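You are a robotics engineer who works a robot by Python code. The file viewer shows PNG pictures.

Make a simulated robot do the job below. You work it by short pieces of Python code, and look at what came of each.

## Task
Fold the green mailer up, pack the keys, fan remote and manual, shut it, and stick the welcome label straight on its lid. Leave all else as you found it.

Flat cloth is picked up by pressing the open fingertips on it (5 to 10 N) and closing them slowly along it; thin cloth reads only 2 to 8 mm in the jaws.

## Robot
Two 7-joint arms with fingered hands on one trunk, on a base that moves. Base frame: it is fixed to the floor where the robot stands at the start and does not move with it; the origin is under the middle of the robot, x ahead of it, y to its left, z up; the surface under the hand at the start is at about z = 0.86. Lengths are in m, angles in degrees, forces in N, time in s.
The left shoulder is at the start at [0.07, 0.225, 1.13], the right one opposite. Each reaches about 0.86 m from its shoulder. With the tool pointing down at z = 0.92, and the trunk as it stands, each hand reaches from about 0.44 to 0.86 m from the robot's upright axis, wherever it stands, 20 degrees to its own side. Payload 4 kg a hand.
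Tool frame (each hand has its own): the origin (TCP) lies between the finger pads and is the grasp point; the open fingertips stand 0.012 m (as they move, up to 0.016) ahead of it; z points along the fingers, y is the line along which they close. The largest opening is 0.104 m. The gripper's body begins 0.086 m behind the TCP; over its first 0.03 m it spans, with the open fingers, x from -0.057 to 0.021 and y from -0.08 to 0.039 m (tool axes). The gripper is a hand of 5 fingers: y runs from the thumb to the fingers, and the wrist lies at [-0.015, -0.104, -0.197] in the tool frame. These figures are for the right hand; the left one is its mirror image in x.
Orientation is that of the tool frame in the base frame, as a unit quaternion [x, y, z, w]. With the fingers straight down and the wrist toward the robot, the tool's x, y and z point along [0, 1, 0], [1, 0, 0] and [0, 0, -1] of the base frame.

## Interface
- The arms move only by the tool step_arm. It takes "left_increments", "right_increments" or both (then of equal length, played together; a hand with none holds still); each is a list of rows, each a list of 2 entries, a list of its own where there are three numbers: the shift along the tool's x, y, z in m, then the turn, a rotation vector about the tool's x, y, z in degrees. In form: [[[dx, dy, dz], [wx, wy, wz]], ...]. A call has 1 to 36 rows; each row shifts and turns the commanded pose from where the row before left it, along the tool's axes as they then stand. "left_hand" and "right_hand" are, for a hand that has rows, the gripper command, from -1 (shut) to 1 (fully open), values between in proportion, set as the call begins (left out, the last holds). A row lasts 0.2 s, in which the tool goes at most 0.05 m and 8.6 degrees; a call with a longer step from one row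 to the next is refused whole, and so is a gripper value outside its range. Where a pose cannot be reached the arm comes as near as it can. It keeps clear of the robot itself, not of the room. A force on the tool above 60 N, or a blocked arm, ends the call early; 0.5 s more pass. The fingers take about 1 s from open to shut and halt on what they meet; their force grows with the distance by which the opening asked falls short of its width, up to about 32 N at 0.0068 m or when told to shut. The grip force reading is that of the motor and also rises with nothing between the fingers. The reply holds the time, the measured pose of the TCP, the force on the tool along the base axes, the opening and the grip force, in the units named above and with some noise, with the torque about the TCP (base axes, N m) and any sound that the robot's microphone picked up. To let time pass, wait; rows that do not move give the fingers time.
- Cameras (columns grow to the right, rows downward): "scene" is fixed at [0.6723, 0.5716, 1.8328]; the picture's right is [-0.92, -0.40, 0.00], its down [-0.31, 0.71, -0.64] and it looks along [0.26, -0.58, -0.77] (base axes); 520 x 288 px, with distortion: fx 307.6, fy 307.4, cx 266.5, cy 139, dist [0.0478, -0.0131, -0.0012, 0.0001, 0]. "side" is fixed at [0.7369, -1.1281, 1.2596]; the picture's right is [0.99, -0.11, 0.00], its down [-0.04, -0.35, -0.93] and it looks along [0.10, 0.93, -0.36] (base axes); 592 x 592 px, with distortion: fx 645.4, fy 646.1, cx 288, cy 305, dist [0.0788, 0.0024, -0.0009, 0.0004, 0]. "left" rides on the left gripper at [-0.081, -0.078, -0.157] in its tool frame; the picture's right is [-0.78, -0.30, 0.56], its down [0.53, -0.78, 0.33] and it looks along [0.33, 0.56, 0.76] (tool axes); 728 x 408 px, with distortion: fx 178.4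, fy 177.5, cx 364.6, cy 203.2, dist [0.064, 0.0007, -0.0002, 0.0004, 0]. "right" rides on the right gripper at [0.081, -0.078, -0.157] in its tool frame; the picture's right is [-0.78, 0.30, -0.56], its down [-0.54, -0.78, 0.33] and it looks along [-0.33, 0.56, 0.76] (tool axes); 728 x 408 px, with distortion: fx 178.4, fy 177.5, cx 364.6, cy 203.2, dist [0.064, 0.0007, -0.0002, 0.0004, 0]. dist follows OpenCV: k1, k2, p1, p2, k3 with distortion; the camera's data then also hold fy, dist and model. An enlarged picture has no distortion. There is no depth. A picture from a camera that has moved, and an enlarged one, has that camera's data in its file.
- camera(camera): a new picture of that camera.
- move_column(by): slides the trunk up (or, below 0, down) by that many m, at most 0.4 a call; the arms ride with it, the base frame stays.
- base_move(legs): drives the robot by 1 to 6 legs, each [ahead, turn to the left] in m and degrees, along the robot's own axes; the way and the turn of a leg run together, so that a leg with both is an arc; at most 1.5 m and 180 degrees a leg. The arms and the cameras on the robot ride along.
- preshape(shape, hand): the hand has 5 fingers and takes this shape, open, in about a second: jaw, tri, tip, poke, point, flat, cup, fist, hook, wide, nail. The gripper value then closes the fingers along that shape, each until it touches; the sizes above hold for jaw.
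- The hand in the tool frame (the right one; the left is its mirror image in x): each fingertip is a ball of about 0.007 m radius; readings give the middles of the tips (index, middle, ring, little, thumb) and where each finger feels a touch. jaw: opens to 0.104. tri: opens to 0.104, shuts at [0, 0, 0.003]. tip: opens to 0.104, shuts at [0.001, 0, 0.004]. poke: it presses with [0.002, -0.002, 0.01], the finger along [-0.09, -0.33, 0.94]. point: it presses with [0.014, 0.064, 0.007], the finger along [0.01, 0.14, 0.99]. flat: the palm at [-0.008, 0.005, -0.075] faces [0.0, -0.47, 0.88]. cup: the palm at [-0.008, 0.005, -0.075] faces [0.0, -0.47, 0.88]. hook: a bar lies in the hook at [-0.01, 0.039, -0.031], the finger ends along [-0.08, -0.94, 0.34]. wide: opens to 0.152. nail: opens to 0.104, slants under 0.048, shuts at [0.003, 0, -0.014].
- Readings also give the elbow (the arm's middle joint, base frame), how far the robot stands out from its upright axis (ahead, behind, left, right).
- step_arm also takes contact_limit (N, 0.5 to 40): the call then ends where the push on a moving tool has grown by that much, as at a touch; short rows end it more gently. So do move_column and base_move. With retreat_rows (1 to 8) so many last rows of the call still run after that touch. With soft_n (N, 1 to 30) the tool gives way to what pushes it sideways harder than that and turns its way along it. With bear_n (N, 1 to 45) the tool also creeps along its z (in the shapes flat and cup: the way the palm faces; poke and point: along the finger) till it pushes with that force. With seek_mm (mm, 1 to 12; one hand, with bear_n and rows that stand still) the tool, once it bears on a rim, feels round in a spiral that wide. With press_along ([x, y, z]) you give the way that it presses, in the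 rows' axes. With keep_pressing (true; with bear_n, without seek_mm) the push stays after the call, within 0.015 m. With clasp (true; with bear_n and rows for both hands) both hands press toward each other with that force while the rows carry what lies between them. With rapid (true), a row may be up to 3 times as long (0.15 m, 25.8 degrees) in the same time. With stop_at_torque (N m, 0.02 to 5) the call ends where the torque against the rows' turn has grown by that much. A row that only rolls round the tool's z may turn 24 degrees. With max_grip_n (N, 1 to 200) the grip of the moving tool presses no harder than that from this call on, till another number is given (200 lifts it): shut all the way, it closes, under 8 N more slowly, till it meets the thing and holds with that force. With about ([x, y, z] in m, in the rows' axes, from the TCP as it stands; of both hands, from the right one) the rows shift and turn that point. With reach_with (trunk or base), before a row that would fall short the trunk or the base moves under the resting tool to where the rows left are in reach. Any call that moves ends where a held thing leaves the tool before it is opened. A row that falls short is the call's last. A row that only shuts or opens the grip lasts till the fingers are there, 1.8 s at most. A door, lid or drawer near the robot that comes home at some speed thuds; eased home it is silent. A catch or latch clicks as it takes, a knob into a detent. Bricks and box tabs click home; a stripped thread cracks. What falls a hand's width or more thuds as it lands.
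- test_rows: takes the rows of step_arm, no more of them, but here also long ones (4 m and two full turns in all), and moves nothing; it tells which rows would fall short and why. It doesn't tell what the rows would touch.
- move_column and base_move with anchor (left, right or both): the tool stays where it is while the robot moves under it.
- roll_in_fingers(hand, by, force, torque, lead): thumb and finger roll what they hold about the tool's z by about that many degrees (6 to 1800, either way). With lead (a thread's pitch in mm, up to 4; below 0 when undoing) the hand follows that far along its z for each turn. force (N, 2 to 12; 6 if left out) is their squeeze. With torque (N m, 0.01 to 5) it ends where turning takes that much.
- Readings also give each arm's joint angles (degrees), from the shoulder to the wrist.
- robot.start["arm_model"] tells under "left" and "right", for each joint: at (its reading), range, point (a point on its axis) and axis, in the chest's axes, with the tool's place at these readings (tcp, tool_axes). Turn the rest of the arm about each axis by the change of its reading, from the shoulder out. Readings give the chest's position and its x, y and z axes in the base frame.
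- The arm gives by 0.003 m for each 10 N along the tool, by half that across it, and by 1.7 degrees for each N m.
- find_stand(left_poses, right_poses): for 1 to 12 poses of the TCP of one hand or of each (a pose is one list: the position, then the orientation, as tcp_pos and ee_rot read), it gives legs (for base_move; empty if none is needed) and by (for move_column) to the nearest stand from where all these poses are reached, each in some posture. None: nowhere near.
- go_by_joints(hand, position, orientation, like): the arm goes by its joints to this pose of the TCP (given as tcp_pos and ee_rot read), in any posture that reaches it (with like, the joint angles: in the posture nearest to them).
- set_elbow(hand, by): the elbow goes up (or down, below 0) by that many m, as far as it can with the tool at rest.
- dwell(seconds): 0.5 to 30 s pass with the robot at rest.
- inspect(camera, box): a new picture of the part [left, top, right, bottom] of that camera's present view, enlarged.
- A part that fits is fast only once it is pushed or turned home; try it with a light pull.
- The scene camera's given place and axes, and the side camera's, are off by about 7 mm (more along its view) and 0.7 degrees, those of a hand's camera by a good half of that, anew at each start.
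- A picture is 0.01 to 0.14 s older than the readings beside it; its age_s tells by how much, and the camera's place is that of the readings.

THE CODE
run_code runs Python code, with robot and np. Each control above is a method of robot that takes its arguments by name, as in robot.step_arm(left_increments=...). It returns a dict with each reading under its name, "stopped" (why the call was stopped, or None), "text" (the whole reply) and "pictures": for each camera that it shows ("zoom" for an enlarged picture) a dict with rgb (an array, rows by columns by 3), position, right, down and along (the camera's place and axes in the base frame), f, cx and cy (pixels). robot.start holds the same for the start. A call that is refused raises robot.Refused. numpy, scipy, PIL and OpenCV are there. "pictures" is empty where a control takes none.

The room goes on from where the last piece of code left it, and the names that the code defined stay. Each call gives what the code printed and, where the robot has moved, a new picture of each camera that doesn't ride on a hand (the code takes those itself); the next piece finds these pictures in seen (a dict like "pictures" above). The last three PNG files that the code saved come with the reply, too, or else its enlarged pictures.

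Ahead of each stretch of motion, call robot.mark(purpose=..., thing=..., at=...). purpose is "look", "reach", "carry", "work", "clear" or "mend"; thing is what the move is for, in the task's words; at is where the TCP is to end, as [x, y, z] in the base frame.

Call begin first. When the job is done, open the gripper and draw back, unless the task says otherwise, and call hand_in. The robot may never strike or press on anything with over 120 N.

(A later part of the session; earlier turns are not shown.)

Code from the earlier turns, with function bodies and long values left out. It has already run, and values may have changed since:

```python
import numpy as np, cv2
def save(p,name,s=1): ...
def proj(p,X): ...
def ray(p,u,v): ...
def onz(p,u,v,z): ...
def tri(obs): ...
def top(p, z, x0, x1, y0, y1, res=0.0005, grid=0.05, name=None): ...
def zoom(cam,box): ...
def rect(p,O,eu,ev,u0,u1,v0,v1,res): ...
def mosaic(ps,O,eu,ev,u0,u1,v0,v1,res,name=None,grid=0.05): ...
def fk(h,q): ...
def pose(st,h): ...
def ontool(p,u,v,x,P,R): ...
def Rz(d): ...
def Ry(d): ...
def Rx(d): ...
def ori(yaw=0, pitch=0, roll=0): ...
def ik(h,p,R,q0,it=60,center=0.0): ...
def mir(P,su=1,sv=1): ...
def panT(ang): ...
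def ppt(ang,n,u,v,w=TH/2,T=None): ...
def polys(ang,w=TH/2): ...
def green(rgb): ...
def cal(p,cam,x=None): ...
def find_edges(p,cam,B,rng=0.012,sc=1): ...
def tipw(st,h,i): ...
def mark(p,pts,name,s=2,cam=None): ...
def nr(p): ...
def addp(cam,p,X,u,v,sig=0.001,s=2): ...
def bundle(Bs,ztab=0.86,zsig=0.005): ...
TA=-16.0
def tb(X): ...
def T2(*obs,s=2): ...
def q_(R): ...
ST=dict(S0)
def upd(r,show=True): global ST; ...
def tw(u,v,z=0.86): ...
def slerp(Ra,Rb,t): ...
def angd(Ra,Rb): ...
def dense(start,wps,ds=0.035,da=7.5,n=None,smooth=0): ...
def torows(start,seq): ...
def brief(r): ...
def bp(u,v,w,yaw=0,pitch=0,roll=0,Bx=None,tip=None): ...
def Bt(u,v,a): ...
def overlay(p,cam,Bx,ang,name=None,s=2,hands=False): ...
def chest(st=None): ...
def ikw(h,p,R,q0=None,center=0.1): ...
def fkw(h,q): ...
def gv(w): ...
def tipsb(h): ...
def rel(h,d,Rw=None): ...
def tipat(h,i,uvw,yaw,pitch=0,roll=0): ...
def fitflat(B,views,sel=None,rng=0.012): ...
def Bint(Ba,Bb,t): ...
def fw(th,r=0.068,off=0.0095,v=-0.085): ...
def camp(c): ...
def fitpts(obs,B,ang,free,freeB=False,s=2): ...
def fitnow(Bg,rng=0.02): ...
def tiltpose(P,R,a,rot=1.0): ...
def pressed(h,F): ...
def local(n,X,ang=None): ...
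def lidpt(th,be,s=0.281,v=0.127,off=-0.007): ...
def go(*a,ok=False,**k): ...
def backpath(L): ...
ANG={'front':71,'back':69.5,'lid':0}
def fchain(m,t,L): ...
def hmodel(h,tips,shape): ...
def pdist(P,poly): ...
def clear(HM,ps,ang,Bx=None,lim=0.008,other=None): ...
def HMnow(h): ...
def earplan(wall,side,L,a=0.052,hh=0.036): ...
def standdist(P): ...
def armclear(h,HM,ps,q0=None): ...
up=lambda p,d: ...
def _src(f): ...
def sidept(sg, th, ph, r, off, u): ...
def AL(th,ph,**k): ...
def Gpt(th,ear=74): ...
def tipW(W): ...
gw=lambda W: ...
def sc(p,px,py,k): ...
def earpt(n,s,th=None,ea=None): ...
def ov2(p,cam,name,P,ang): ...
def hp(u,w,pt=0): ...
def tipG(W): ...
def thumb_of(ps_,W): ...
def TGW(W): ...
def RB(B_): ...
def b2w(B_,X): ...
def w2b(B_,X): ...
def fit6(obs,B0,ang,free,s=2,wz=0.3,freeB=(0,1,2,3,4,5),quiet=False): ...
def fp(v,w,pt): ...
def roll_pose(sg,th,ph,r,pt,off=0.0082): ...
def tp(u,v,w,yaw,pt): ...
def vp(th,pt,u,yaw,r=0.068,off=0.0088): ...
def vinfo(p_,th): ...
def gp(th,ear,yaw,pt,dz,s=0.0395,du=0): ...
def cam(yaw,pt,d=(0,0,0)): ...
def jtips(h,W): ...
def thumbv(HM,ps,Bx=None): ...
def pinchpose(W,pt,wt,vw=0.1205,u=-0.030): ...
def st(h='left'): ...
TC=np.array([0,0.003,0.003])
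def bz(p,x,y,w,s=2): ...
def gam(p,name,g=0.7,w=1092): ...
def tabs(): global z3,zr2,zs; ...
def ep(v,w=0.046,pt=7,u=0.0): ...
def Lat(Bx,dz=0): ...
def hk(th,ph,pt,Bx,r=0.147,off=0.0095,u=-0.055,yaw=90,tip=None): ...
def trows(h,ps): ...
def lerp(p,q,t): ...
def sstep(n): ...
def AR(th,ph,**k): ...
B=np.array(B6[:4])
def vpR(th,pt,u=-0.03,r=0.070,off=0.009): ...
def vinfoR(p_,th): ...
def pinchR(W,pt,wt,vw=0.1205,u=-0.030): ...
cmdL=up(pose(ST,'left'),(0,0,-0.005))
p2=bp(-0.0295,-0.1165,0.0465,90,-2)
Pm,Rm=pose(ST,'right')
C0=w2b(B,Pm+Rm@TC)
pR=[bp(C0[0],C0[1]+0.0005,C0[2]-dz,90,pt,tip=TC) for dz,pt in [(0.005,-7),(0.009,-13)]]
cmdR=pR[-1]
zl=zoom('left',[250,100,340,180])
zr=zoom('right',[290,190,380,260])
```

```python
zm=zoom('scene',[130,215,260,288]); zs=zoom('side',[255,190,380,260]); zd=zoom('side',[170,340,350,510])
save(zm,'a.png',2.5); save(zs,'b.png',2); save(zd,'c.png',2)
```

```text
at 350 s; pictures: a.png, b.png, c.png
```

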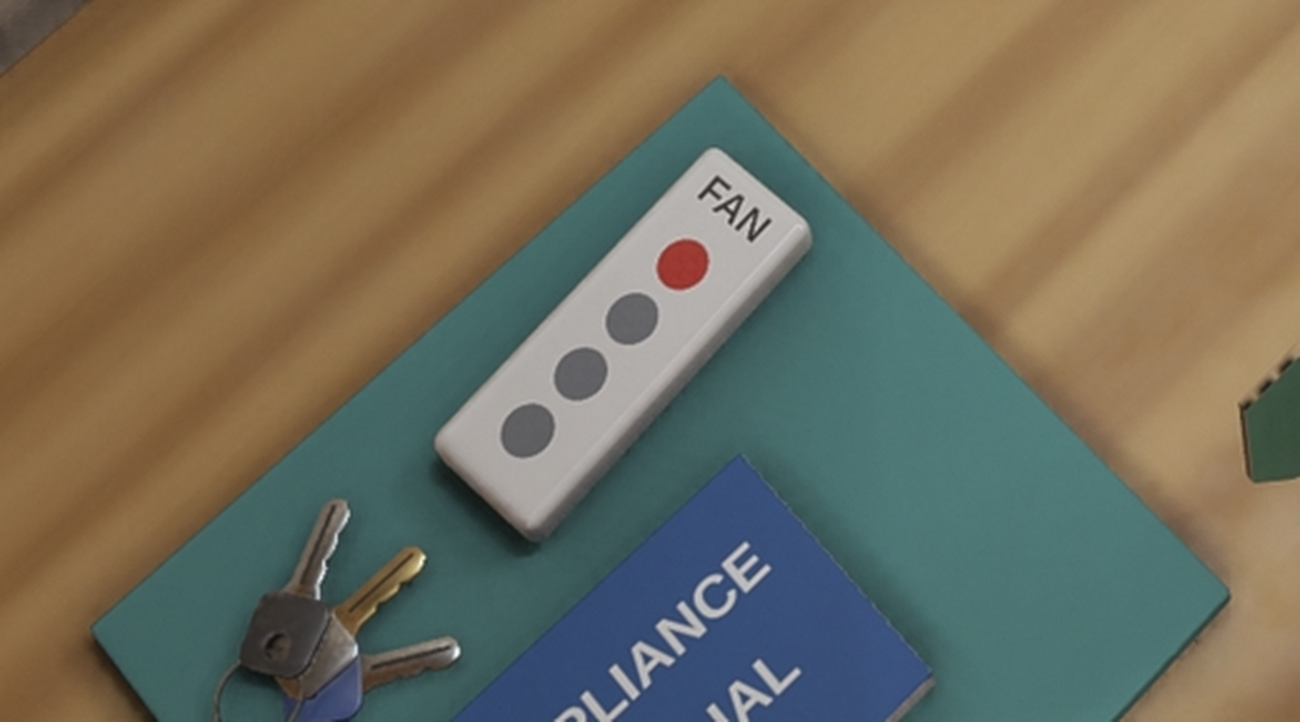

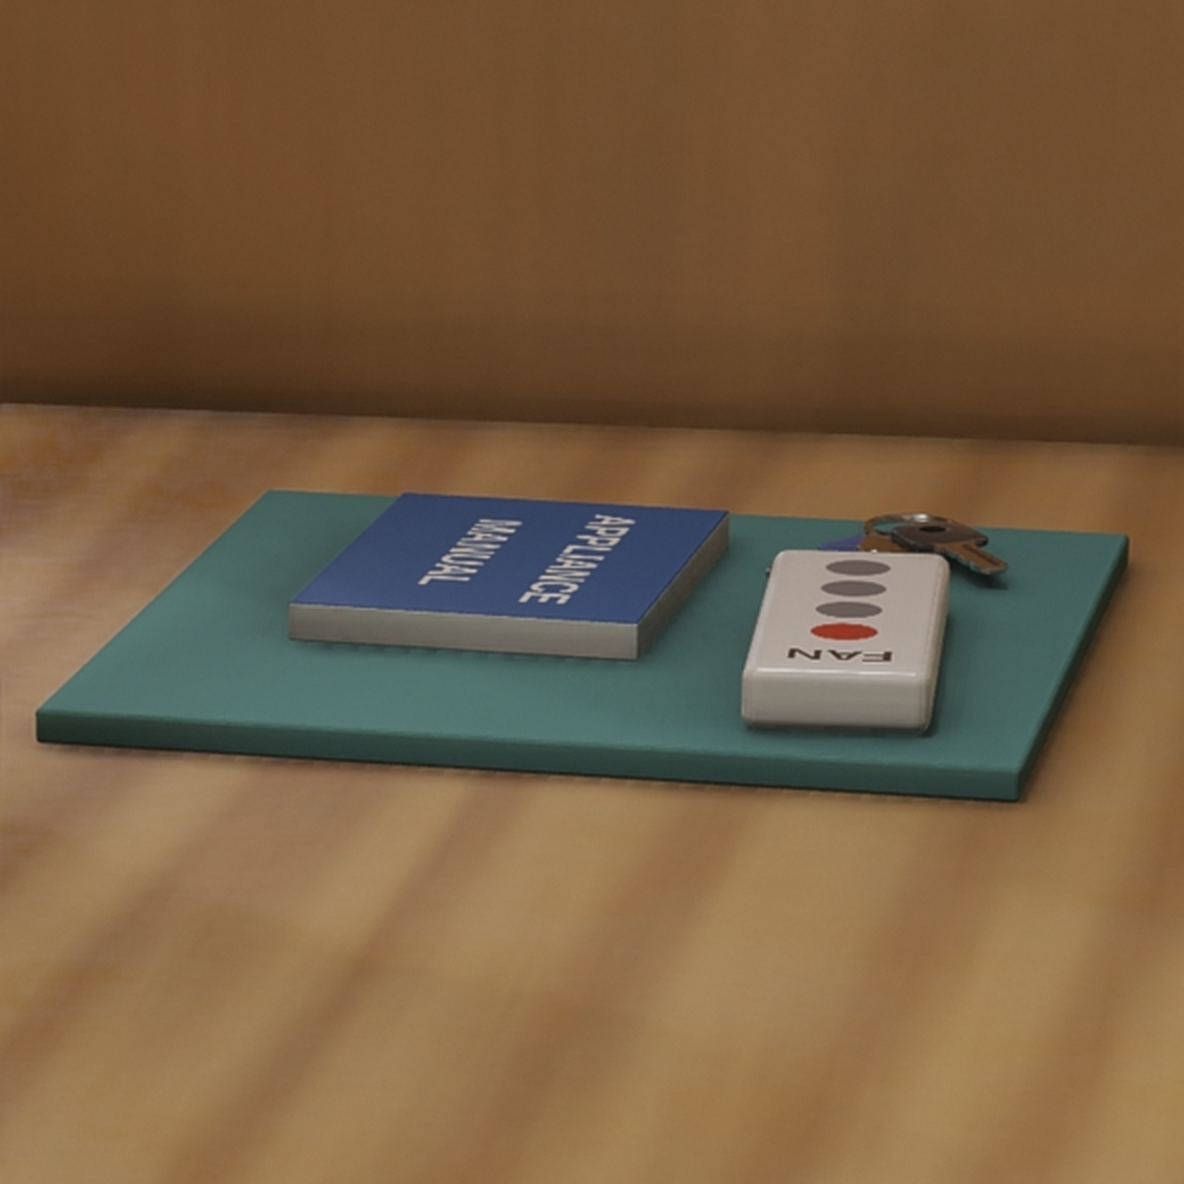

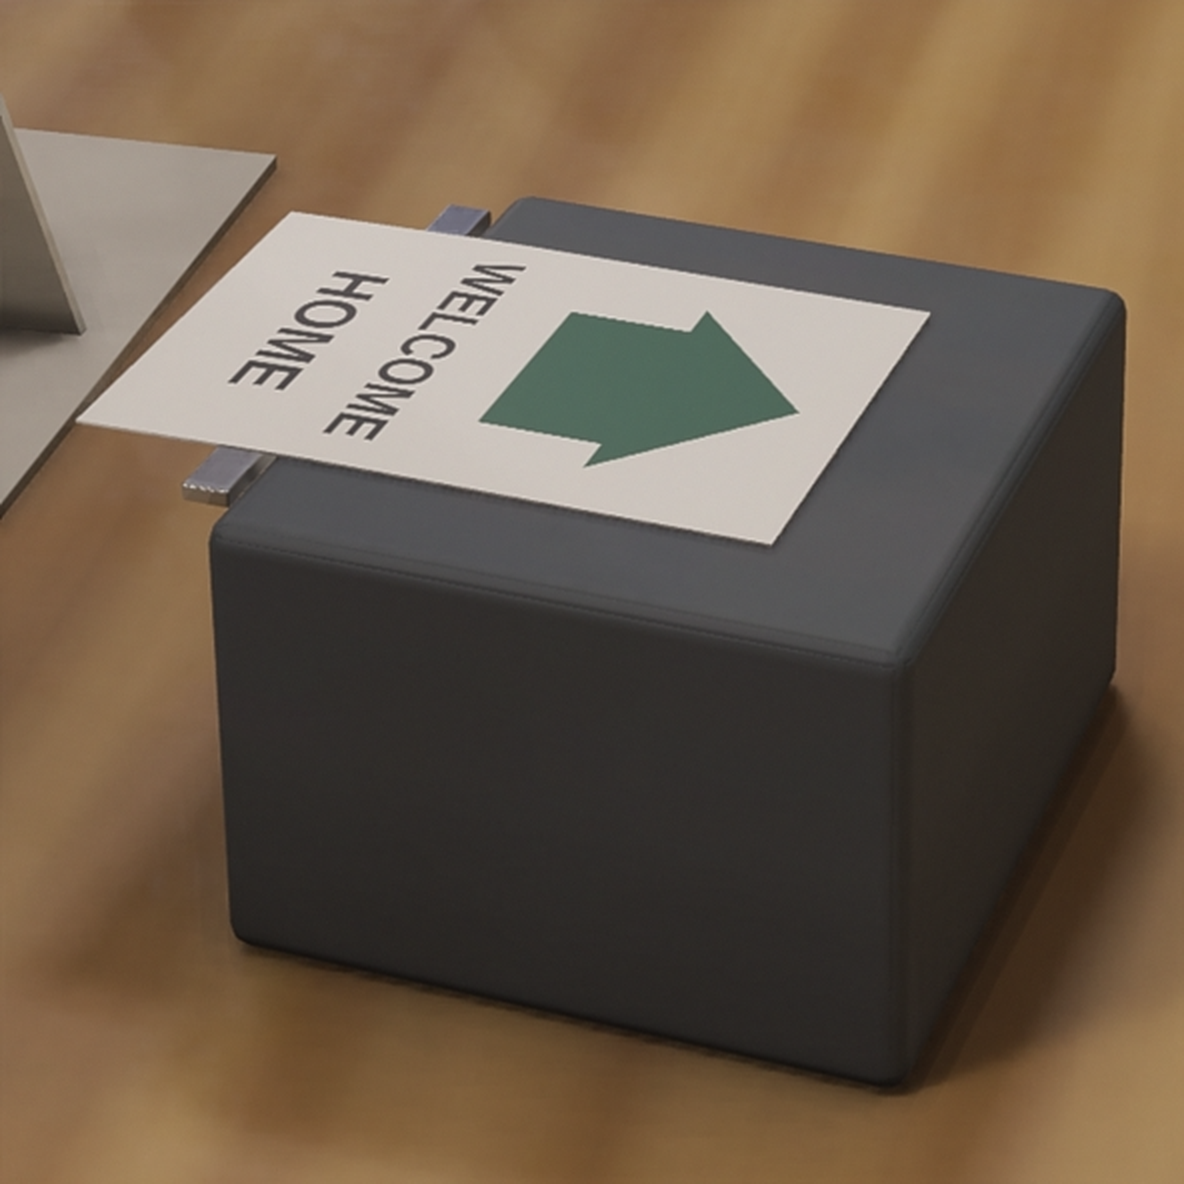

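```python
k=2/2.5
def T3(a,b): 
    X,r=T2(('scene',zm,a[0]*k,a[1]*k),('side',zs,b[0],b[1])); return tb(X),np.round(r,4)
for nm,a,b in [('man far-right',(741,455),(638,624)),('man near-right',(933,675),(289,603)),('mat far-right',(722,76),(1018,772)),('mat near-right',(1230,594),(37,712)),('mat far-left',(93,627),(1128,535)),('red',(683,265),(844,632)),('b4',(528,430),(858,568)),('keyhole',(278,645),(933,529)),('keytip',(340,502),(993,570))]:
    print(nm,*T3(a,b))
def sc(x,y,z): return tb(onz(cal(zm,'scene'),x/2.5-.5,y/2.5-.5,z))
print('remote',[sc(x,y,0.8855) for x,y in [(713,145),(812,230),(533,537),(430,440)]])
print('keys',[sc(x,y,0.876) for x,y in [(262,595),(335,604),(310,682),(240,662),(362,660),(360,712),(460,651),(424,553),(340,502),(215,700)]])
print('man side',[tb(onz(cal(zs,'side'),x/2-.5,y/2-.5,0.879)) for x,y in [(638,624),(289,603),(403,494),(729,512)]])
def chestb(base,z):
    p=tw(base[0],base[1]); return np.array([p[0],p[1],z]),Rz(TA+base[2])
def ikb(h,ps,base,z,q0):
    c,C=chestb(base,z); q,e,m,el=ik(h,C.T@(ps[0]-c),C.T@ps[1],q0,center=0.1); return q,e,m,c+C@el
def tpz(u,v,z,yaw=0,pitch=0,roll=0,tip=None):
    return bp(u,v,z-0.86,yaw,pitch,roll,Bx=Bt(0,0,0),tip=tip)
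def chain(h,seq,base,z,q0,start=None,show=True):
    q=np.array(q0,float); prev=start; out=[]
    for nm,p_ in seq:
        mm=99; ee=0
        for d in (dense(prev,[p_],0.04,10) if prev is not None else [p_]):
            q,e,m,el=ikb(h,d,base,z,q); mm=min(mm,m); ee=max(ee,e)
        prev=p_; out.append((nm,q,ee,mm))
        if show: print('  ',h[0],nm,np.round(q).astype(int),'err',round(ee,4),'margin',round(mm),'elbow',tb(el).round(2))
    return out
```

```text
man far-right [0.845  0.6115 0.8777] [0.0004 0.0004]
man near-right [0.7555 0.6186 0.8776] [0.0001 0.0001]
mat far-right [0.9452 0.5295 0.8668] [0.0003 0.0003]
mat near-right [0.7062 0.5443 0.8668] [0.0001 0.0001]
mat far-left [0.9595 0.7679 0.8678] [0.0007 0.0007]
red [0.8991 0.5841 0.885 ] [0. 0.]
b4 [0.8969 0.6487 0.8852] [0. 0.]
keyhole [0.9095 0.7357 0.8753] [0.0001 0.0001]
keytip [0.9283 0.6982 0.8741] [0.0002 0.0002]
remote [array([0.9209, 0.5513, 0.8855]), array([0.876 , 0.5504, 0.8855]), array([0.8715, 0.6683, 0.8855]), array([0.9172, 0.6697, 0.8855])]
keys [array([0.924, 0.73 , 0.876]), array([0.9054, 0.7177, 0.876 ]), array([0.8936, 0.736 , 0.876 ]), array([0.9137, 0.7457, 0.876 ]), array([0.8868, 0.7225, 0.876 ]), array([0.8759, 0.7318, 0.876 ]), array([0.8667, 0.7025, 0.876 ]), array([0.8966, 0.6916, 0.876 ]), array([0.9277, 0.6983, 0.876 ]), array([0.9108, 0.7568, 0.876 ])]
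man side [array([0.8459, 0.6068, 0.879 ]), array([0.7565, 0.6134, 0.879 ]), array([0.7661, 0.737 , 0.879 ]), array([0.8554, 0.7306, 0.879 ])]
at 350 s; pictures: none, as the robot has not moved
```

```python
print(tb(np.r_[ST['robot x, y, heading'][:2],0.86]),ST['robot x, y, heading'][2]-TA)
def hand_side(sg,u,v,w,Bx,yaw=75,dip=15,tip=None):
    # hand lying on its side (index on top), pointing along yaw (sg=-1 right hand -> points left), dipped down by dip; y toward the back
    ya=np.radians(-sg*yaw); d=np.radians(dip); z=np.array([np.cos(ya)*np.cos(d),np.sin(ya)*np.cos(d),-np.sin(d)])
    y=np.array([abs(np.sin(ya)),sg*np.cos(ya),0]); x=np.cross(y,z); R=Rz(Bx[3])@np.c_[x,y,z]; p=b2w(Bx,[u,v,w])
    return (p if tip is None else p-R@tip),R
for base,z,Bw in [((0.168,0.338,1),1.25,Bt(0.68,0.335,0)),((0.168,0.338,1),1.18,Bt(0.70,0.32,0))]:
    print('=====',base,z)
    L=[('pinch',bp(-0.045,0.114,0.042,-90,-16,Bx=Bw)),('up',bp(-0.045,0.13,0.13,-70,0,Bx=Bw)),('man',tpz(0.805,0.672,0.879,-4.5)),('box',bp(0,0,0.015,0,0,Bx=Bw)),('rem',tpz(0.897,0.605,0.879,2)),('box',bp(0,0,0.03,0,0,Bx=Bw)),('keys',tpz(0.90,0.732,0.879,0)),('box',bp(0,0,0.03,0,0,Bx=Bw)),
       ('upL',bp(-0.02,0.15,0.18,-40,20,Bx=Bw)),('flap0',hand_side(1,0.13,0.165,0.15,Bw,75,30)),('flap90',hand_side(1,0.06,0.115,0.15,Bw,75,30)),('flap170',hand_side(1,0.072,0.06,0.15,Bw,75,30)),('out',hand_side(1,0.03,0.17,0.16,Bw,75,30)),('press',bp(-0.02,0.04,0.02,-20,10,Bx=Bw))]
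    chain('left',L,base,z,ST['left_joint angles'])
    R_=[('pinch',bp(-0.03,-0.116,0.044,90,-13,Bx=Bw)),('up',bp(-0.03,-0.14,0.13,80,0,Bx=Bw)),('flap0',hand_side(-1,0.13,-0.165,0.15,Bw,75,30)),('flap90',hand_side(-1,0.06,-0.115,0.15,Bw,75,30)),('flap170',hand_side(-1,0.072,-0.06,0.15,Bw,75,30)),('out',hand_side(-1,0.03,-0.17,0.16,Bw,75,30)),
        ('lid0',bp(0.12,-0.02,0.28,0,10,Bx=Bw)),('lid45',bp(-0.03,-0.02,0.23,0,10,Bx=Bw)),('lid90',bp(-0.09,-0.02,0.09,0,0,Bx=Bw)),('tuck',bp(-0.07,-0.02,0.06,0,55,Bx=Bw)),('tuck2',bp(-0.06,-0.02,0.13,0,50,Bx=Bw))]
    o=chain('right',R_,base,z,ST['right_joint angles'])
    HMj=hmodel('right',jtips('right',0.06),'jaw')
    print([round(float((standdist(p_[0]+HMj[1]@p_[1].T)-HMj[2]).min()),3) for n_,p_ in R_])
```

```text
[0.0776 0.3363 0.86  ] 1.0
===== (0.168, 0.338, 1) 1.25
   l pinch [ 64  37 -78 100  80 -71 -32] err 0.0 margin 44 elbow [0.48 0.75 1.13]
   l up [ 62  52 -67 114  84 -61 -15] err 0.0 margin 30 elbow [0.43 0.81 1.16]
   l man [ 54  50 -66  80  52 -48  28] err 0.0 margin 33 elbow [0.42 0.81 1.13]
   l box [ 50  17 -75 100  17 -87  74] err 0.0 margin 28 elbow [0.48 0.64 1.05]
   l rem [ 62  29 -66  55  47 -51  31] err 0.0 margin 32 elbow [0.5  0.71 1.12]
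   l box [ 53  17 -77 102  19 -88  75] err 0.0 margin 27 elbow [0.49 0.65 1.06]
   l keys [ 65  34 -66  40  68 -43   3] err 0.0 margin 31 elbow [0.49 0.74 1.14]
   l box [ 56  18 -80 102  21 -87  78] err 0.0 margin 28 elbow [0.5  0.65 1.07]
   l upL [ 67  66 -76 128  51 -38  33] err 0.0 margin 16 elbow [0.37 0.86 1.2 ]
   l flap0 [ 51  52 -63  95  59 -21  79] err 0.0 margin 20 elbow [0.4  0.82 1.12]
   l flap90 [ 37  51 -52 112  34 -31  98] err 0.0 margin 32 elbow [0.37 0.81 1.08]
   l flap170 [ 38  41 -53 109  28 -38 100] err 0.0 margin 33 elbow [0.4  0.77 1.05]
   l out [ 34  64 -51 117  40 -24  97] err 0.0 margin 27 elbow [0.33 0.85 1.12]
   l press [ 47  33 -79 114  12 -67  64] err 0.0 margin 25 elbow [0.44 0.73 1.06]
   r pinch [ 52  38 -61  99  76 -78 -38] err 0.0 margin 37 elbow [ 0.46 -0.07  1.09]
   r up [ 50  49 -49 108  88 -74 -33] err 0.0 margin 36 elbow [ 0.43 -0.12  1.11]
   r flap0 [ 33  47 -36  96  62 -32  63] err 0.0 margin 39 elbow [ 0.39 -0.12  1.06]
   r flap90 [ 22  45 -32 113  41 -38  81] err 0.0 margin 31 elbow [ 0.35 -0.11  1.04]
   r flap170 [ 26  35 -34 111  33 -43  84] err 0.0 margin 32 elbow [ 0.38 -0.06  1.01]
   r out [ 15  58 -27 118  50 -31  80] err 0.0 margin 26 elbow [ 0.31 -0.16  1.08]
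   r lid0 [ 82  19 -67  94  39 -92  64] err 0.0 margin 23 elbow [0.56 0.03 1.21]
   r lid45 [100  26 -97 125  50 -92 102] err 0.0 margin 19 elbow [ 0.55 -0.01  1.3 ]
   r lid90 [  92   21 -114  127   43  -85  116] err 0.0 margin 17 elbow [0.56 0.02 1.26]
   r tuck [  36   25 -100  114  -60  -98   96] err 0.0001 margin 1 elbow [ 0.42 -0.    1.  ]
   r tuck2 [ 27  25 -80 126 -55 -90  76] err 0.0 margin 18 elbow [ 0.39 -0.    0.98]
[0.204, 0.156, 0.07, 0.144, 0.186, 0.12, 0.355, 0.345, 0.34, 0.341, 0.344]
===== (0.168, 0.338, 1) 1.18
   l pinch [ 71  34 -75  99  85 -78 -30] err 0.0 margin 37 elbow [0.5  0.74 1.09]
   l up [ 71  47 -64 110  89 -69 -12] err 0.0 margin 34 elbow [0.46 0.8  1.11]
   l man [ 61  54 -66  86  57 -56  28] err 0.0 margin 35 elbow [0.42 0.82 1.09]
   l box [ 64  15 -80 100  30 -90  78] err 0.0 margin 25 elbow [0.53 0.64 1.04]
   l rem [ 71  33 -73  62  53 -56  34] err 0.0 margin 29 elbow [0.5  0.73 1.09]
   l box [ 70  16 -84 101  34 -89  81] err 0.0 margin 26 elbow [0.54 0.64 1.07]
   l keys [ 74  40 -75  49  72 -48   9] err 0.0 margin 30 elbow [0.49 0.76 1.11]
   l box [ 73  16 -87 101  37 -87  84] err 0.0 margin 28 elbow [0.54 0.64 1.09]
   l upL [ 84  62 -81 125  63 -43  33] err 0.0 margin 18 elbow [0.4  0.85 1.17]
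   l flap0 [ 65  51 -70  95  62 -25  85] err 0.0 margin 23 elbow [0.43 0.81 1.09]
   l flap90 [ 57  52 -64 113  39 -35 106] err 0.0 margin 31 elbow [0.41 0.82 1.07]
   l flap170 [ 57  43 -64 110  33 -41 110] err 0.0 margin 33 elbow [0.45 0.78 1.05]
   l out [ 56  64 -64 118  47 -30 103] err 0.0 margin 26 elbow [0.37 0.86 1.1 ]
   l press [ 67  32 -88 116  24 -70  71] err 0.0 margin 24 elbow [0.5  0.73 1.07]
   r pinch [ 59  39 -57  98  82 -85 -38] err 0.0 margin 30 elbow [ 0.48 -0.08  1.05]
   r up [ 59  48 -46 104  94 -82 -32] err 0.0 margin 31 elbow [ 0.45 -0.12  1.07]
   r flap0 [ 43  49 -38  95  68 -38  64] err 0.0 margin 37 elbow [ 0.41 -0.13  1.03]
   r flap90 [ 35  51 -36 114  50 -41  85] err 0.0 margin 30 elbow [ 0.38 -0.13  1.01]
   r flap170 [ 39  41 -39 112  41 -47  89] err 0.0 margin 31 elbow [ 0.42 -0.09  0.99]
   r out [ 30  65 -32 118  61 -34  81] err 0.0 margin 26 elbow [ 0.34 -0.18  1.06]
   r lid0 [ 93  20 -70  87  49 -90  60] err 0.0 margin 25 elbow [0.56 0.02 1.2 ]
   r lid45 [109  29 -93 121  61 -90  94] err 0.0 margin 23 elbow [ 0.53 -0.03  1.28]
   r lid90 [ 100   27 -107  128   53  -85  108] err 0.0 margin 16 elbow [ 0.54 -0.01  1.23]
   r tuck [  48   28 -102  125  -50 -103   92] err 0.0001 margin 4 elbow [ 0.47 -0.02  0.98]
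   r tuck2 [ 35  26 -75 134 -44 -94  68] err 0.0 margin 10 elbow [ 0.42 -0.01  0.93]
[0.186, 0.136, 0.05, 0.121, 0.165, 0.097, 0.345, 0.328, 0.323, 0.325, 0.328]
at 350 s; pictures: none, as the robot has not moved
```

```python
for base,z,Bw in [((0.135,0.337,1),1.18,Bt(0.70,0.32,0)),((0.135,0.337,1),1.22,Bt(0.69,0.325,0))]:
    print('=====',base,z)
    L=[('pinch',bp(-0.045,0.114,0.042,-90,-16,Bx=Bw)),('up',bp(-0.045,0.13,0.11,-80,-5,Bx=Bw)),('man',tpz(0.805,0.672,0.879,-4.5)),('box',bp(0,0,0.015,0,0,Bx=Bw)),('rem',tpz(0.897,0.605,0.879,2)),('box',bp(0,0,0.03,0,0,Bx=Bw)),('keys',tpz(0.90,0.732,0.879,0)),('box',bp(0,0,0.03,0,0,Bx=Bw)),
       ('upL',bp(-0.02,0.13,0.13,-30,10,Bx=Bw)),('flap0',hand_side(1,0.13,0.165,0.15,Bw,75,30)),('flap90',hand_side(1,0.06,0.115,0.15,Bw,75,30)),('flap170',hand_side(1,0.072,0.06,0.15,Bw,75,30)),('out',hand_side(1,0.03,0.15,0.16,Bw,75,30)),('press',bp(-0.02,0.04,0.02,-20,10,Bx=Bw))]
    chain('left',L,base,z,ST['left_joint angles'])
    R_=[('pinch',bp(-0.03,-0.116,0.044,90,-13,Bx=Bw)),('up',bp(-0.03,-0.14,0.13,80,0,Bx=Bw)),('flap0',hand_side(-1,0.13,-0.165,0.15,Bw,75,30)),('flap170',hand_side(-1,0.072,-0.06,0.15,Bw,75,30)),('out',hand_side(-1,0.03,-0.17,0.16,Bw,75,30)),
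        ('lid0',bp(0.12,-0.04,0.28,15,20,Bx=Bw)),('lid45',bp(-0.03,-0.04,0.23,15,20,Bx=Bw)),('lid90',bp(-0.09,-0.04,0.09,15,0,Bx=Bw)),('tuck',bp(-0.07,-0.04,0.06,15,55,Bx=Bw)),('tuck2',bp(-0.06,-0.04,0.13,15,50,Bx=Bw))]
    o=chain('right',R_,base,z,ST['right_joint angles'])
```

```text
===== (0.135, 0.337, 1) 1.18
   l pinch [ 72  31 -75  90  87 -78 -35] err 0.0 margin 37 elbow [0.48 0.72 1.09]
   l up [ 73  40 -67  97  93 -75 -28] err 0.0 margin 38 elbow [0.45 0.76 1.11]
   l man [ 65  48 -67  76  59 -54  24] err 0.0 margin 44 elbow [0.41 0.8  1.09]
   l box [ 64  14 -77  93  30 -86  73] err 0.0 margin 29 elbow [0.49 0.63 1.04]
   l rem [ 72  26 -68  47  54 -54  25] err 0.0 margin 32 elbow [0.49 0.69 1.09]
   l box [ 67  14 -79  94  33 -87  75] err 0.0 margin 28 elbow [0.5  0.63 1.06]
   l keys [ 75  28 -66  28  72 -48  -5] err 0.0 margin 26 elbow [0.49 0.71 1.11]
   l box [ 69  14 -81  94  34 -86  76] err 0.0 margin 29 elbow [0.5  0.63 1.07]
   l upL [ 75  49 -74 117  54 -60  41] err 0.0 margin 27 elbow [0.42 0.8  1.12]
   l flap0 [ 60  45 -59  86  69 -31  70] err 0.0 margin 31 elbow [0.42 0.79 1.06]
   l flap90 [ 53  47 -56 105  46 -37  94] err 0.0 margin 39 elbow [0.39 0.79 1.04]
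   l flap170 [ 54  37 -57 102  38 -42  98] err 0.0 margin 40 elbow [0.42 0.75 1.03]
   l out [ 51  55 -54 112  50 -35  94] err 0.0 margin 32 elbow [0.36 0.83 1.06]
   l press [ 63  30 -82 110  26 -68  64] err 0.0 margin 31 elbow [0.46 0.72 1.05]
   r pinch [ 61  35 -58  90  83 -86 -43] err 0.0 margin 29 elbow [ 0.46 -0.06  1.06]
   r up [ 62  44 -47  96  93 -83 -36] err 0.0 margin 30 elbow [ 0.44 -0.1   1.07]
   r flap0 [ 48  45 -39  87  72 -39  58] err 0.0 margin 35 elbow [ 0.4  -0.11  1.03]
   r flap170 [ 44  39 -42 104  44 -45  86] err 0.0 margin 40 elbow [ 0.4  -0.08  1.  ]
   r out [ 36  60 -36 111  64 -35  77] err 0.0 margin 33 elbow [ 0.33 -0.17  1.05]
   r lid0 [ 83  26 -60  90  44 -74  42] err 0.0 margin 34 elbow [ 0.51 -0.01  1.15]
   r lid45 [ 77  37 -64 125  39 -88  63] err 0.0 margin 19 elbow [ 0.48 -0.07  1.13]
   r lid90 [ 73  37 -78 125  45 -86  70] err 0.0 margin 18 elbow [ 0.48 -0.07  1.1 ]
   r tuck [ 47  43 -96 126 -50 -74  99] err 0.0 margin 10 elbow [ 0.4  -0.1   1.01]
   r tuck2 [ 57  45 -89 135 -29 -76  88] err 0.0 margin 9 elbow [ 0.42 -0.1   1.04]
===== (0.135, 0.337, 1) 1.22
   l pinch [ 68  33 -76  91  84 -75 -36] err 0.0 margin 40 elbow [0.47 0.73 1.12]
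   l up [ 68  42 -68  99  90 -71 -29] err 0.0 margin 42 elbow [0.44 0.77 1.13]
   l man [ 61  47 -67  73  57 -50  23] err 0.0 margin 46 elbow [0.41 0.79 1.11]
   l box [ 58  14 -76  93  24 -85  72] err 0.0 margin 30 elbow [0.48 0.63 1.05]
   l rem [ 68  23 -66  43  52 -50  23] err 0.0 margin 34 elbow [0.49 0.68 1.11]
   l box [ 60  15 -77  95  26 -86  73] err 0.0 margin 29 elbow [0.48 0.63 1.06]
   l keys [ 72  23 -62  18  73 -44 -12] err 0.0002 margin 16 elbow [0.5  0.68 1.13]
   l box [ 62  15 -80  95  28 -85  75] err 0.0 margin 30 elbow [0.49 0.63 1.07]
   l upL [ 68  50 -74 118  48 -58  42] err 0.0 margin 26 elbow [0.41 0.81 1.14]
   l flap0 [ 55  45 -59  87  68 -27  69] err 0.0 margin 30 elbow [0.4  0.79 1.09]
   l flap90 [ 45  46 -53 105  42 -34  92] err 0.0 margin 39 elbow [0.38 0.79 1.06]
   l flap170 [ 47  37 -54 102  35 -39  96] err 0.0 margin 40 elbow [0.4  0.75 1.04]
   l out [ 43  55 -52 112  46 -32  93] err 0.0 margin 32 elbow [0.34 0.83 1.08]
   l press [ 55  31 -79 109  19 -66  62] err 0.0 margin 31 elbow [0.44 0.72 1.06]
   r pinch [ 57  35 -59  91  80 -82 -43] err 0.0 margin 33 elbow [ 0.45 -0.06  1.08]
   r up [ 56  45 -48  98  90 -79 -37] err 0.0 margin 34 elbow [ 0.42 -0.1   1.1 ]
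   r flap0 [ 42  44 -38  87  70 -35  57] err 0.0 margin 39 elbow [ 0.39 -0.1   1.05]
   r flap170 [ 36  37 -39 104  40 -43  83] err 0.0 margin 40 elbow [ 0.39 -0.07  1.01]
   r out [ 29  58 -34 111  59 -32  76] err 0.0 margin 33 elbow [ 0.32 -0.16  1.07]
   r lid0 [ 77  27 -59  94  39 -74  44] err 0.0 margin 33 elbow [ 0.51 -0.01  1.16]
   r lid45 [ 69  36 -63 128  31 -88  63] err 0.0 margin 16 elbow [ 0.47 -0.06  1.13]
   r lid90 [ 64  36 -77 125  37 -86  70] err 0.0 margin 16 elbow [ 0.46 -0.06  1.1 ]
   r tuck [ 40  41 -93 120 -57 -72 102] err 0.0 margin 12 elbow [ 0.38 -0.09  1.02]
   r tuck2 [ 47  43 -88 132 -38 -73  89] err 0.0 margin 12 elbow [ 0.4  -0.1   1.05]
at 350 s; pictures: none, as the robot has not moved
```

```python
def loc(p_,Bx): return w2b(Bx,p_[0]),RB(Bx).T@p_[1]
def at(l,Bx,dz=0): return b2w(Bx,l[0]+np.array([0,0,dz])),RB(Bx)@l[1]
lL=loc(cmdL,B); lR=loc(cmdR,B); Bm=Bt(0.638,0.319,0)
ts=sstep(8)
pL=[at(lL,B,0.004)]+[at(lL,B*(1-t)+Bm*t,0.0048) for t in ts]; pR=[at(lR,B,0.0055)]+[at(lR,B*(1-t)+Bm*t,0.0068) for t in ts]
robot.mark(purpose='carry',thing='mailer',at=pL[-1][0].tolist())
r=go(left=pL,right=pR,ds=0.05,da=8.5,start={'left':cmdL,'right':cmdR},max_grip_n=16,quiet=True,ok=True)
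B=Bm.copy(); brief(r)
if not r['stopped']:
    x0=np.array(ST['robot x, y, heading'])
    r=upd(robot.base_move(legs=[[0.062,0]]),False); x1=np.array(ST['robot x, y, heading'])
    d=x1[2]-x0[2]; B[:2]=x1[:2]+(Rz(d)@np.r_[B[:2]-x0[:2],0])[:2]; B[3]+=d
    brief(r); print(x0,x1,tb(B[:3]),B[3]-TA)
ANG.update(outR=90,spR=90,inR=90,front=88,back=89.5)
pr=camp('right'); pl=camp('left'); overlay(pr,'right',B,ANG,'a.png'); overlay(pl,'left',B,ANG,'b.png')
```

```text
t=352.2 stopped=None
   left_touch: [[-0.0054, 0.0063, 0.0041], [0.0098, 0.0035, 0.0027], [0.0271, 0.0019, 0.0007], -, [0.0004, -0.005, 0.0009]]
   right_touch: [[0.0059, 0.008, 0.0038], [-0.011, 0.0081, 0.0041], -, -, [0.0011, -0.0023, 0.0004]]
   left joints allow a turn about the tool's z of: [130.0, -130.0]
   right joints allow a turn about the tool's z of: [130.0, -130.0]
   left jaw box [-0.0463  0.1133  0.0422] F [-1.1  0.9  2.3] w 0.0106 g 16.2 q [ 65  30 -76  86  84 -73 -47]
   right jaw box [-0.0293 -0.1177  0.0449] F [-2.1  1.4  4.1] w 0.0135 g 16.5 q [ 54  35 -59  87  78 -79 -48]
t=353.5 stopped=None
   left_touch: [[-0.0063, 0.0076, 0.0042], [0.009, 0.0053, 0.0035], [0.027, 0.0022, 0.001], -, [-0.0003, -0.0053, -0.0006]]
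   right_touch: [[0.0058, 0.0069, 0.0044], [-0.011, 0.0082, 0.005], -, -, [0.0011, -0.0031, 0.0]]
   left jaw box [-0.0447  0.1164  0.0401] F [-1.1 -0.2  2.5] w 0.0111 g 15.9 q [ 65  30 -76  86  84 -73 -47]
   right jaw box [-0.0278 -0.1145  0.0449] F [-2.2  0.5  6.3] w 0.011 g 15.6 q [ 54  35 -59  87  78 -79 -48]
[  0.1673   0.3019 -15.    ] [  0.2261   0.2852 -15.2   ] [0.6991 0.3172 0.86  ] -0.1999999999999993
at 353 s; pictures: scene, side, a.png, b.png
```

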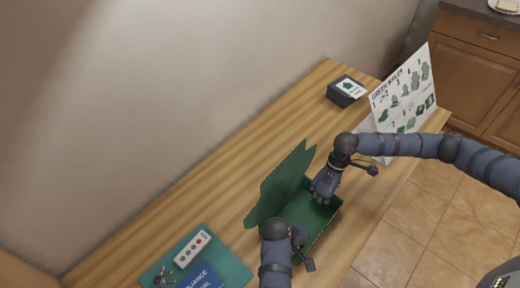

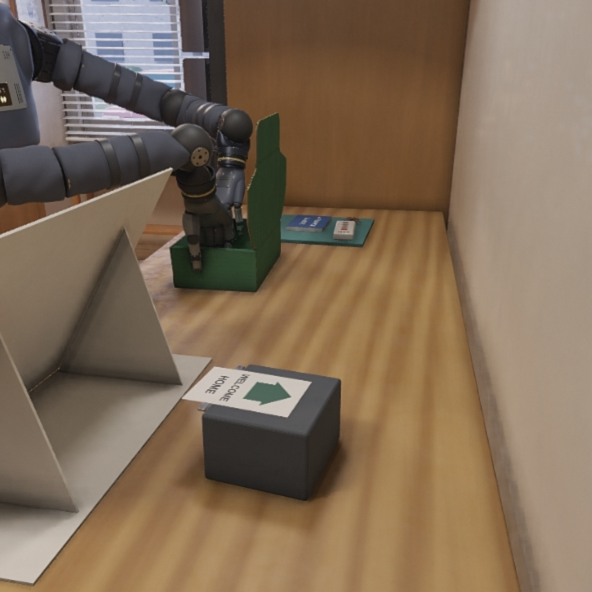

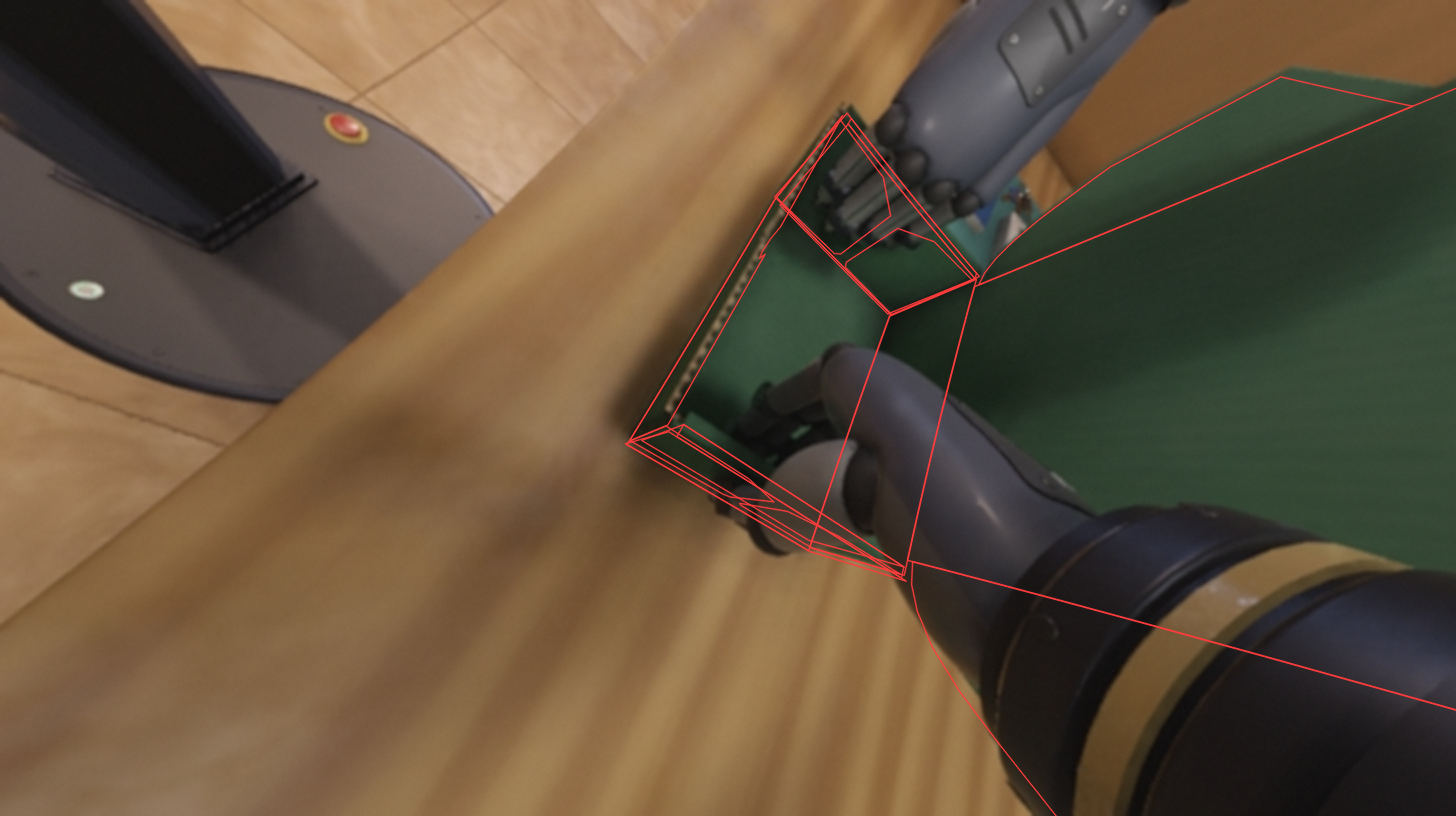

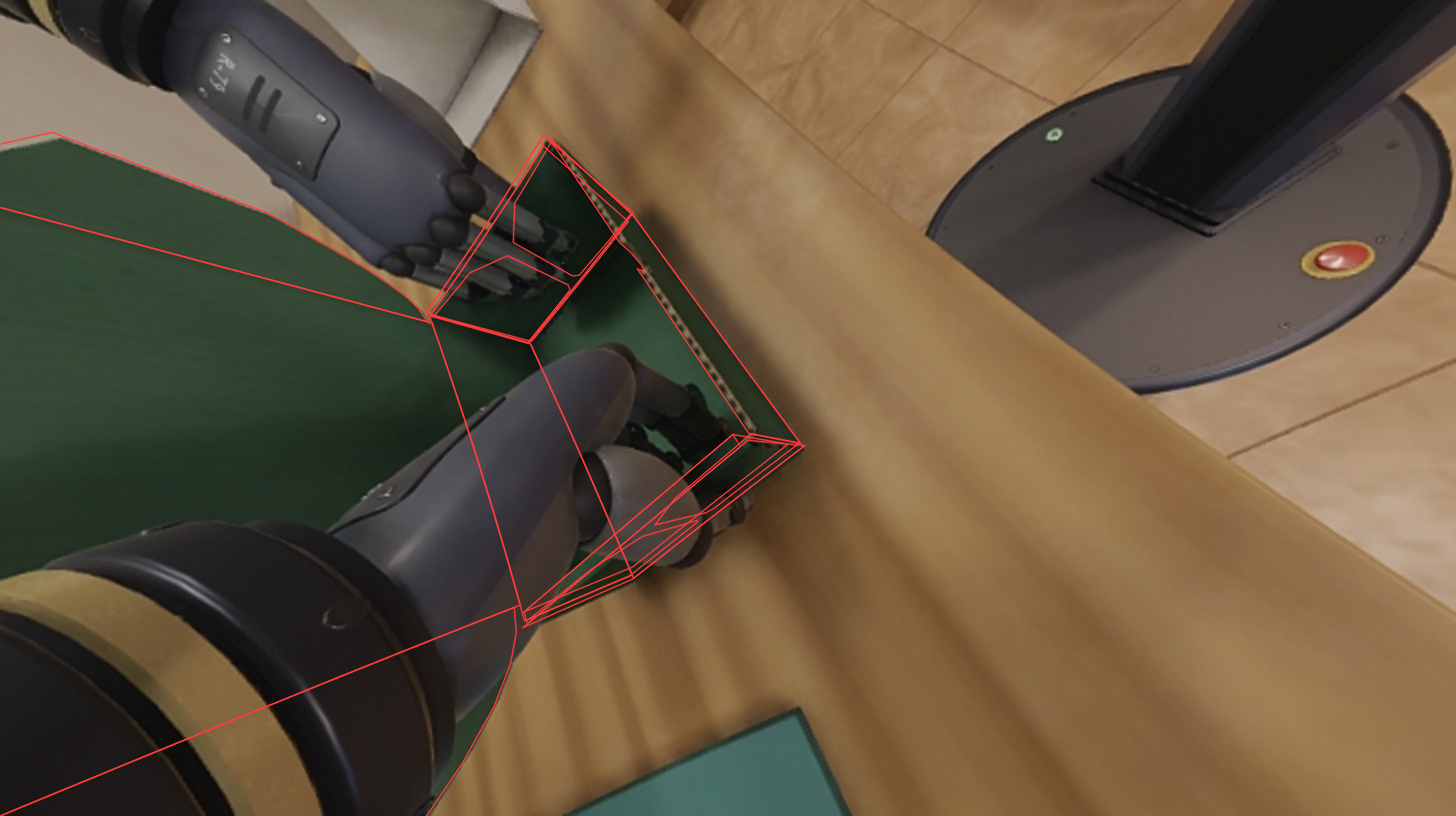

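```python
B=B+np.r_[(Rz(B[3])@np.array([0.0,0.002,0]))[:2],0,0]
HMo=hmodel('left',jtips('left',0.104),'jaw'); HMr=HMnow('right')
MAN=(0.8051,0.677,-4.5)
def manpose(z,du=0,dv=-0.008): 
    d=Rz(MAN[2])@np.array([du,dv,0]); return tpz(MAN[0]+d[0],MAN[1]+d[1],z,MAN[2])
path=[up(pose(ST,'left'),(0,0.002,0.035)),bp(-0.04,0.135,0.105,-85,-10),tpz(0.70,0.58,0.965,-45,-3),tpz(0.78,0.66,0.945,-10,0),manpose(0.925)]
for p_ in dense(pose(ST,'left'),path,0.035,7.5,smooth=2): print(tb(p_[0]),clear(HMo,p_,ANG,lim=0.02,other=(HMr,pose(ST,'right'))))
print(trows('left',path+[manpose(0.879),tpz(0.897,0.605,0.879,2),tpz(0.90,0.732,0.879,0),bp(0,0.01,0.015,0,0)]))
```

```text
[0.6555 0.4379 0.9303] index2-front:13 index3-front:14 index1-front:19
[0.6578 0.4472 0.951 ] 
[0.6623 0.4626 0.9618] middle3-inL:19 middle3-spL:20
[0.6688 0.4831 0.965 ] middle3-spL:6 middle3-inL:8 index3-spL:8 middle3-outL:9 index3-inL:9 ring3-spL:10 ring3-inL:11 ring3-outL:12 index3-outL:12 index3-feL:17
[0.6761 0.5058 0.965 ] index3-spL:12 index3-outL:12 middle3-outL:16 middle3-spL:16 index3-inL:16
[0.6834 0.5285 0.965 ] 
[0.6907 0.5512 0.965 ] 
[0.6997 0.5728 0.9642] 
[0.7129 0.5918 0.9617] 
[0.729  0.609  0.9578] 
[0.7457 0.6257 0.9536] 
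[0.7625 0.6425 0.9494] 
[0.7814 0.6575 0.9412] 
[0.8045 0.669  0.925 ] 
every row is in reach
left fingertips at the last pose, as now bent (base frame): [[0.77, 0.116, 0.874], [0.773, 0.131, 0.875], [0.775, 0.148, 0.877], [0.78, 0.162, 0.889], [0.751, 0.127, 0.875]]
at 353 s; pictures: scene, side
```

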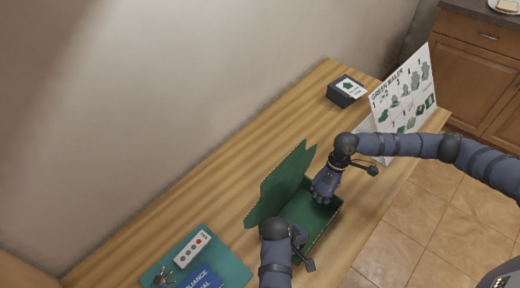

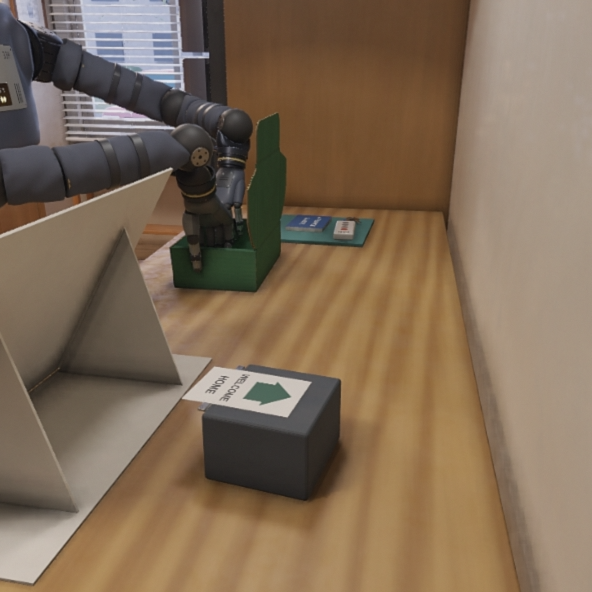

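```python
S0=pose(ST,'left')
path=[up(S0,(0,0.002,0.035)),bp(-0.04,0.135,0.114,-85,-9),tpz(0.70,0.58,0.97,-45,-3),tpz(0.78,0.66,0.945,-10,0),manpose(0.922)]
D=[S0]+dense(S0,path,0.035,7.5,smooth=2)
robot.mark(purpose='reach',thing='manual',at=manpose(0.879)[0].tolist())
r=go(left=D,ds=0.05,da=8.5,left_hand=1,ok=True); cmdL=path[-1]
pl=camp('left'); zl=zoom('left',[250,130,450,330]); ps=zoom('side',[160,200,300,300]); pr=camp('right')
save(zl,'a.png',2); save(ps,'b.png',1.5); save(pr,'c.png',2)
```

```text
t=362.3 stopped=None
   right_touch: [[0.0056, 0.0067, 0.0038], [-0.0111, 0.0079, 0.005], -, -, [0.0011, -0.003, 0.0011]]
   left joints allow a turn about the tool's z of: [70.0, -110.0]
   left jaw box [0.1016 0.3485 0.0616] F [-1.   0.7 -0.4] w 0.0977 g 0.1 q [ 60  48 -65  77  56 -52  25]
   right jaw box [-0.0277 -0.1163  0.0454] F [ 0.3 -0.   1.7] w 0.0099 g 16.1 q [ 54  35 -59  87  78 -79 -48]
at 365 s; pictures: scene, side, a.png, b.png, c.png
```

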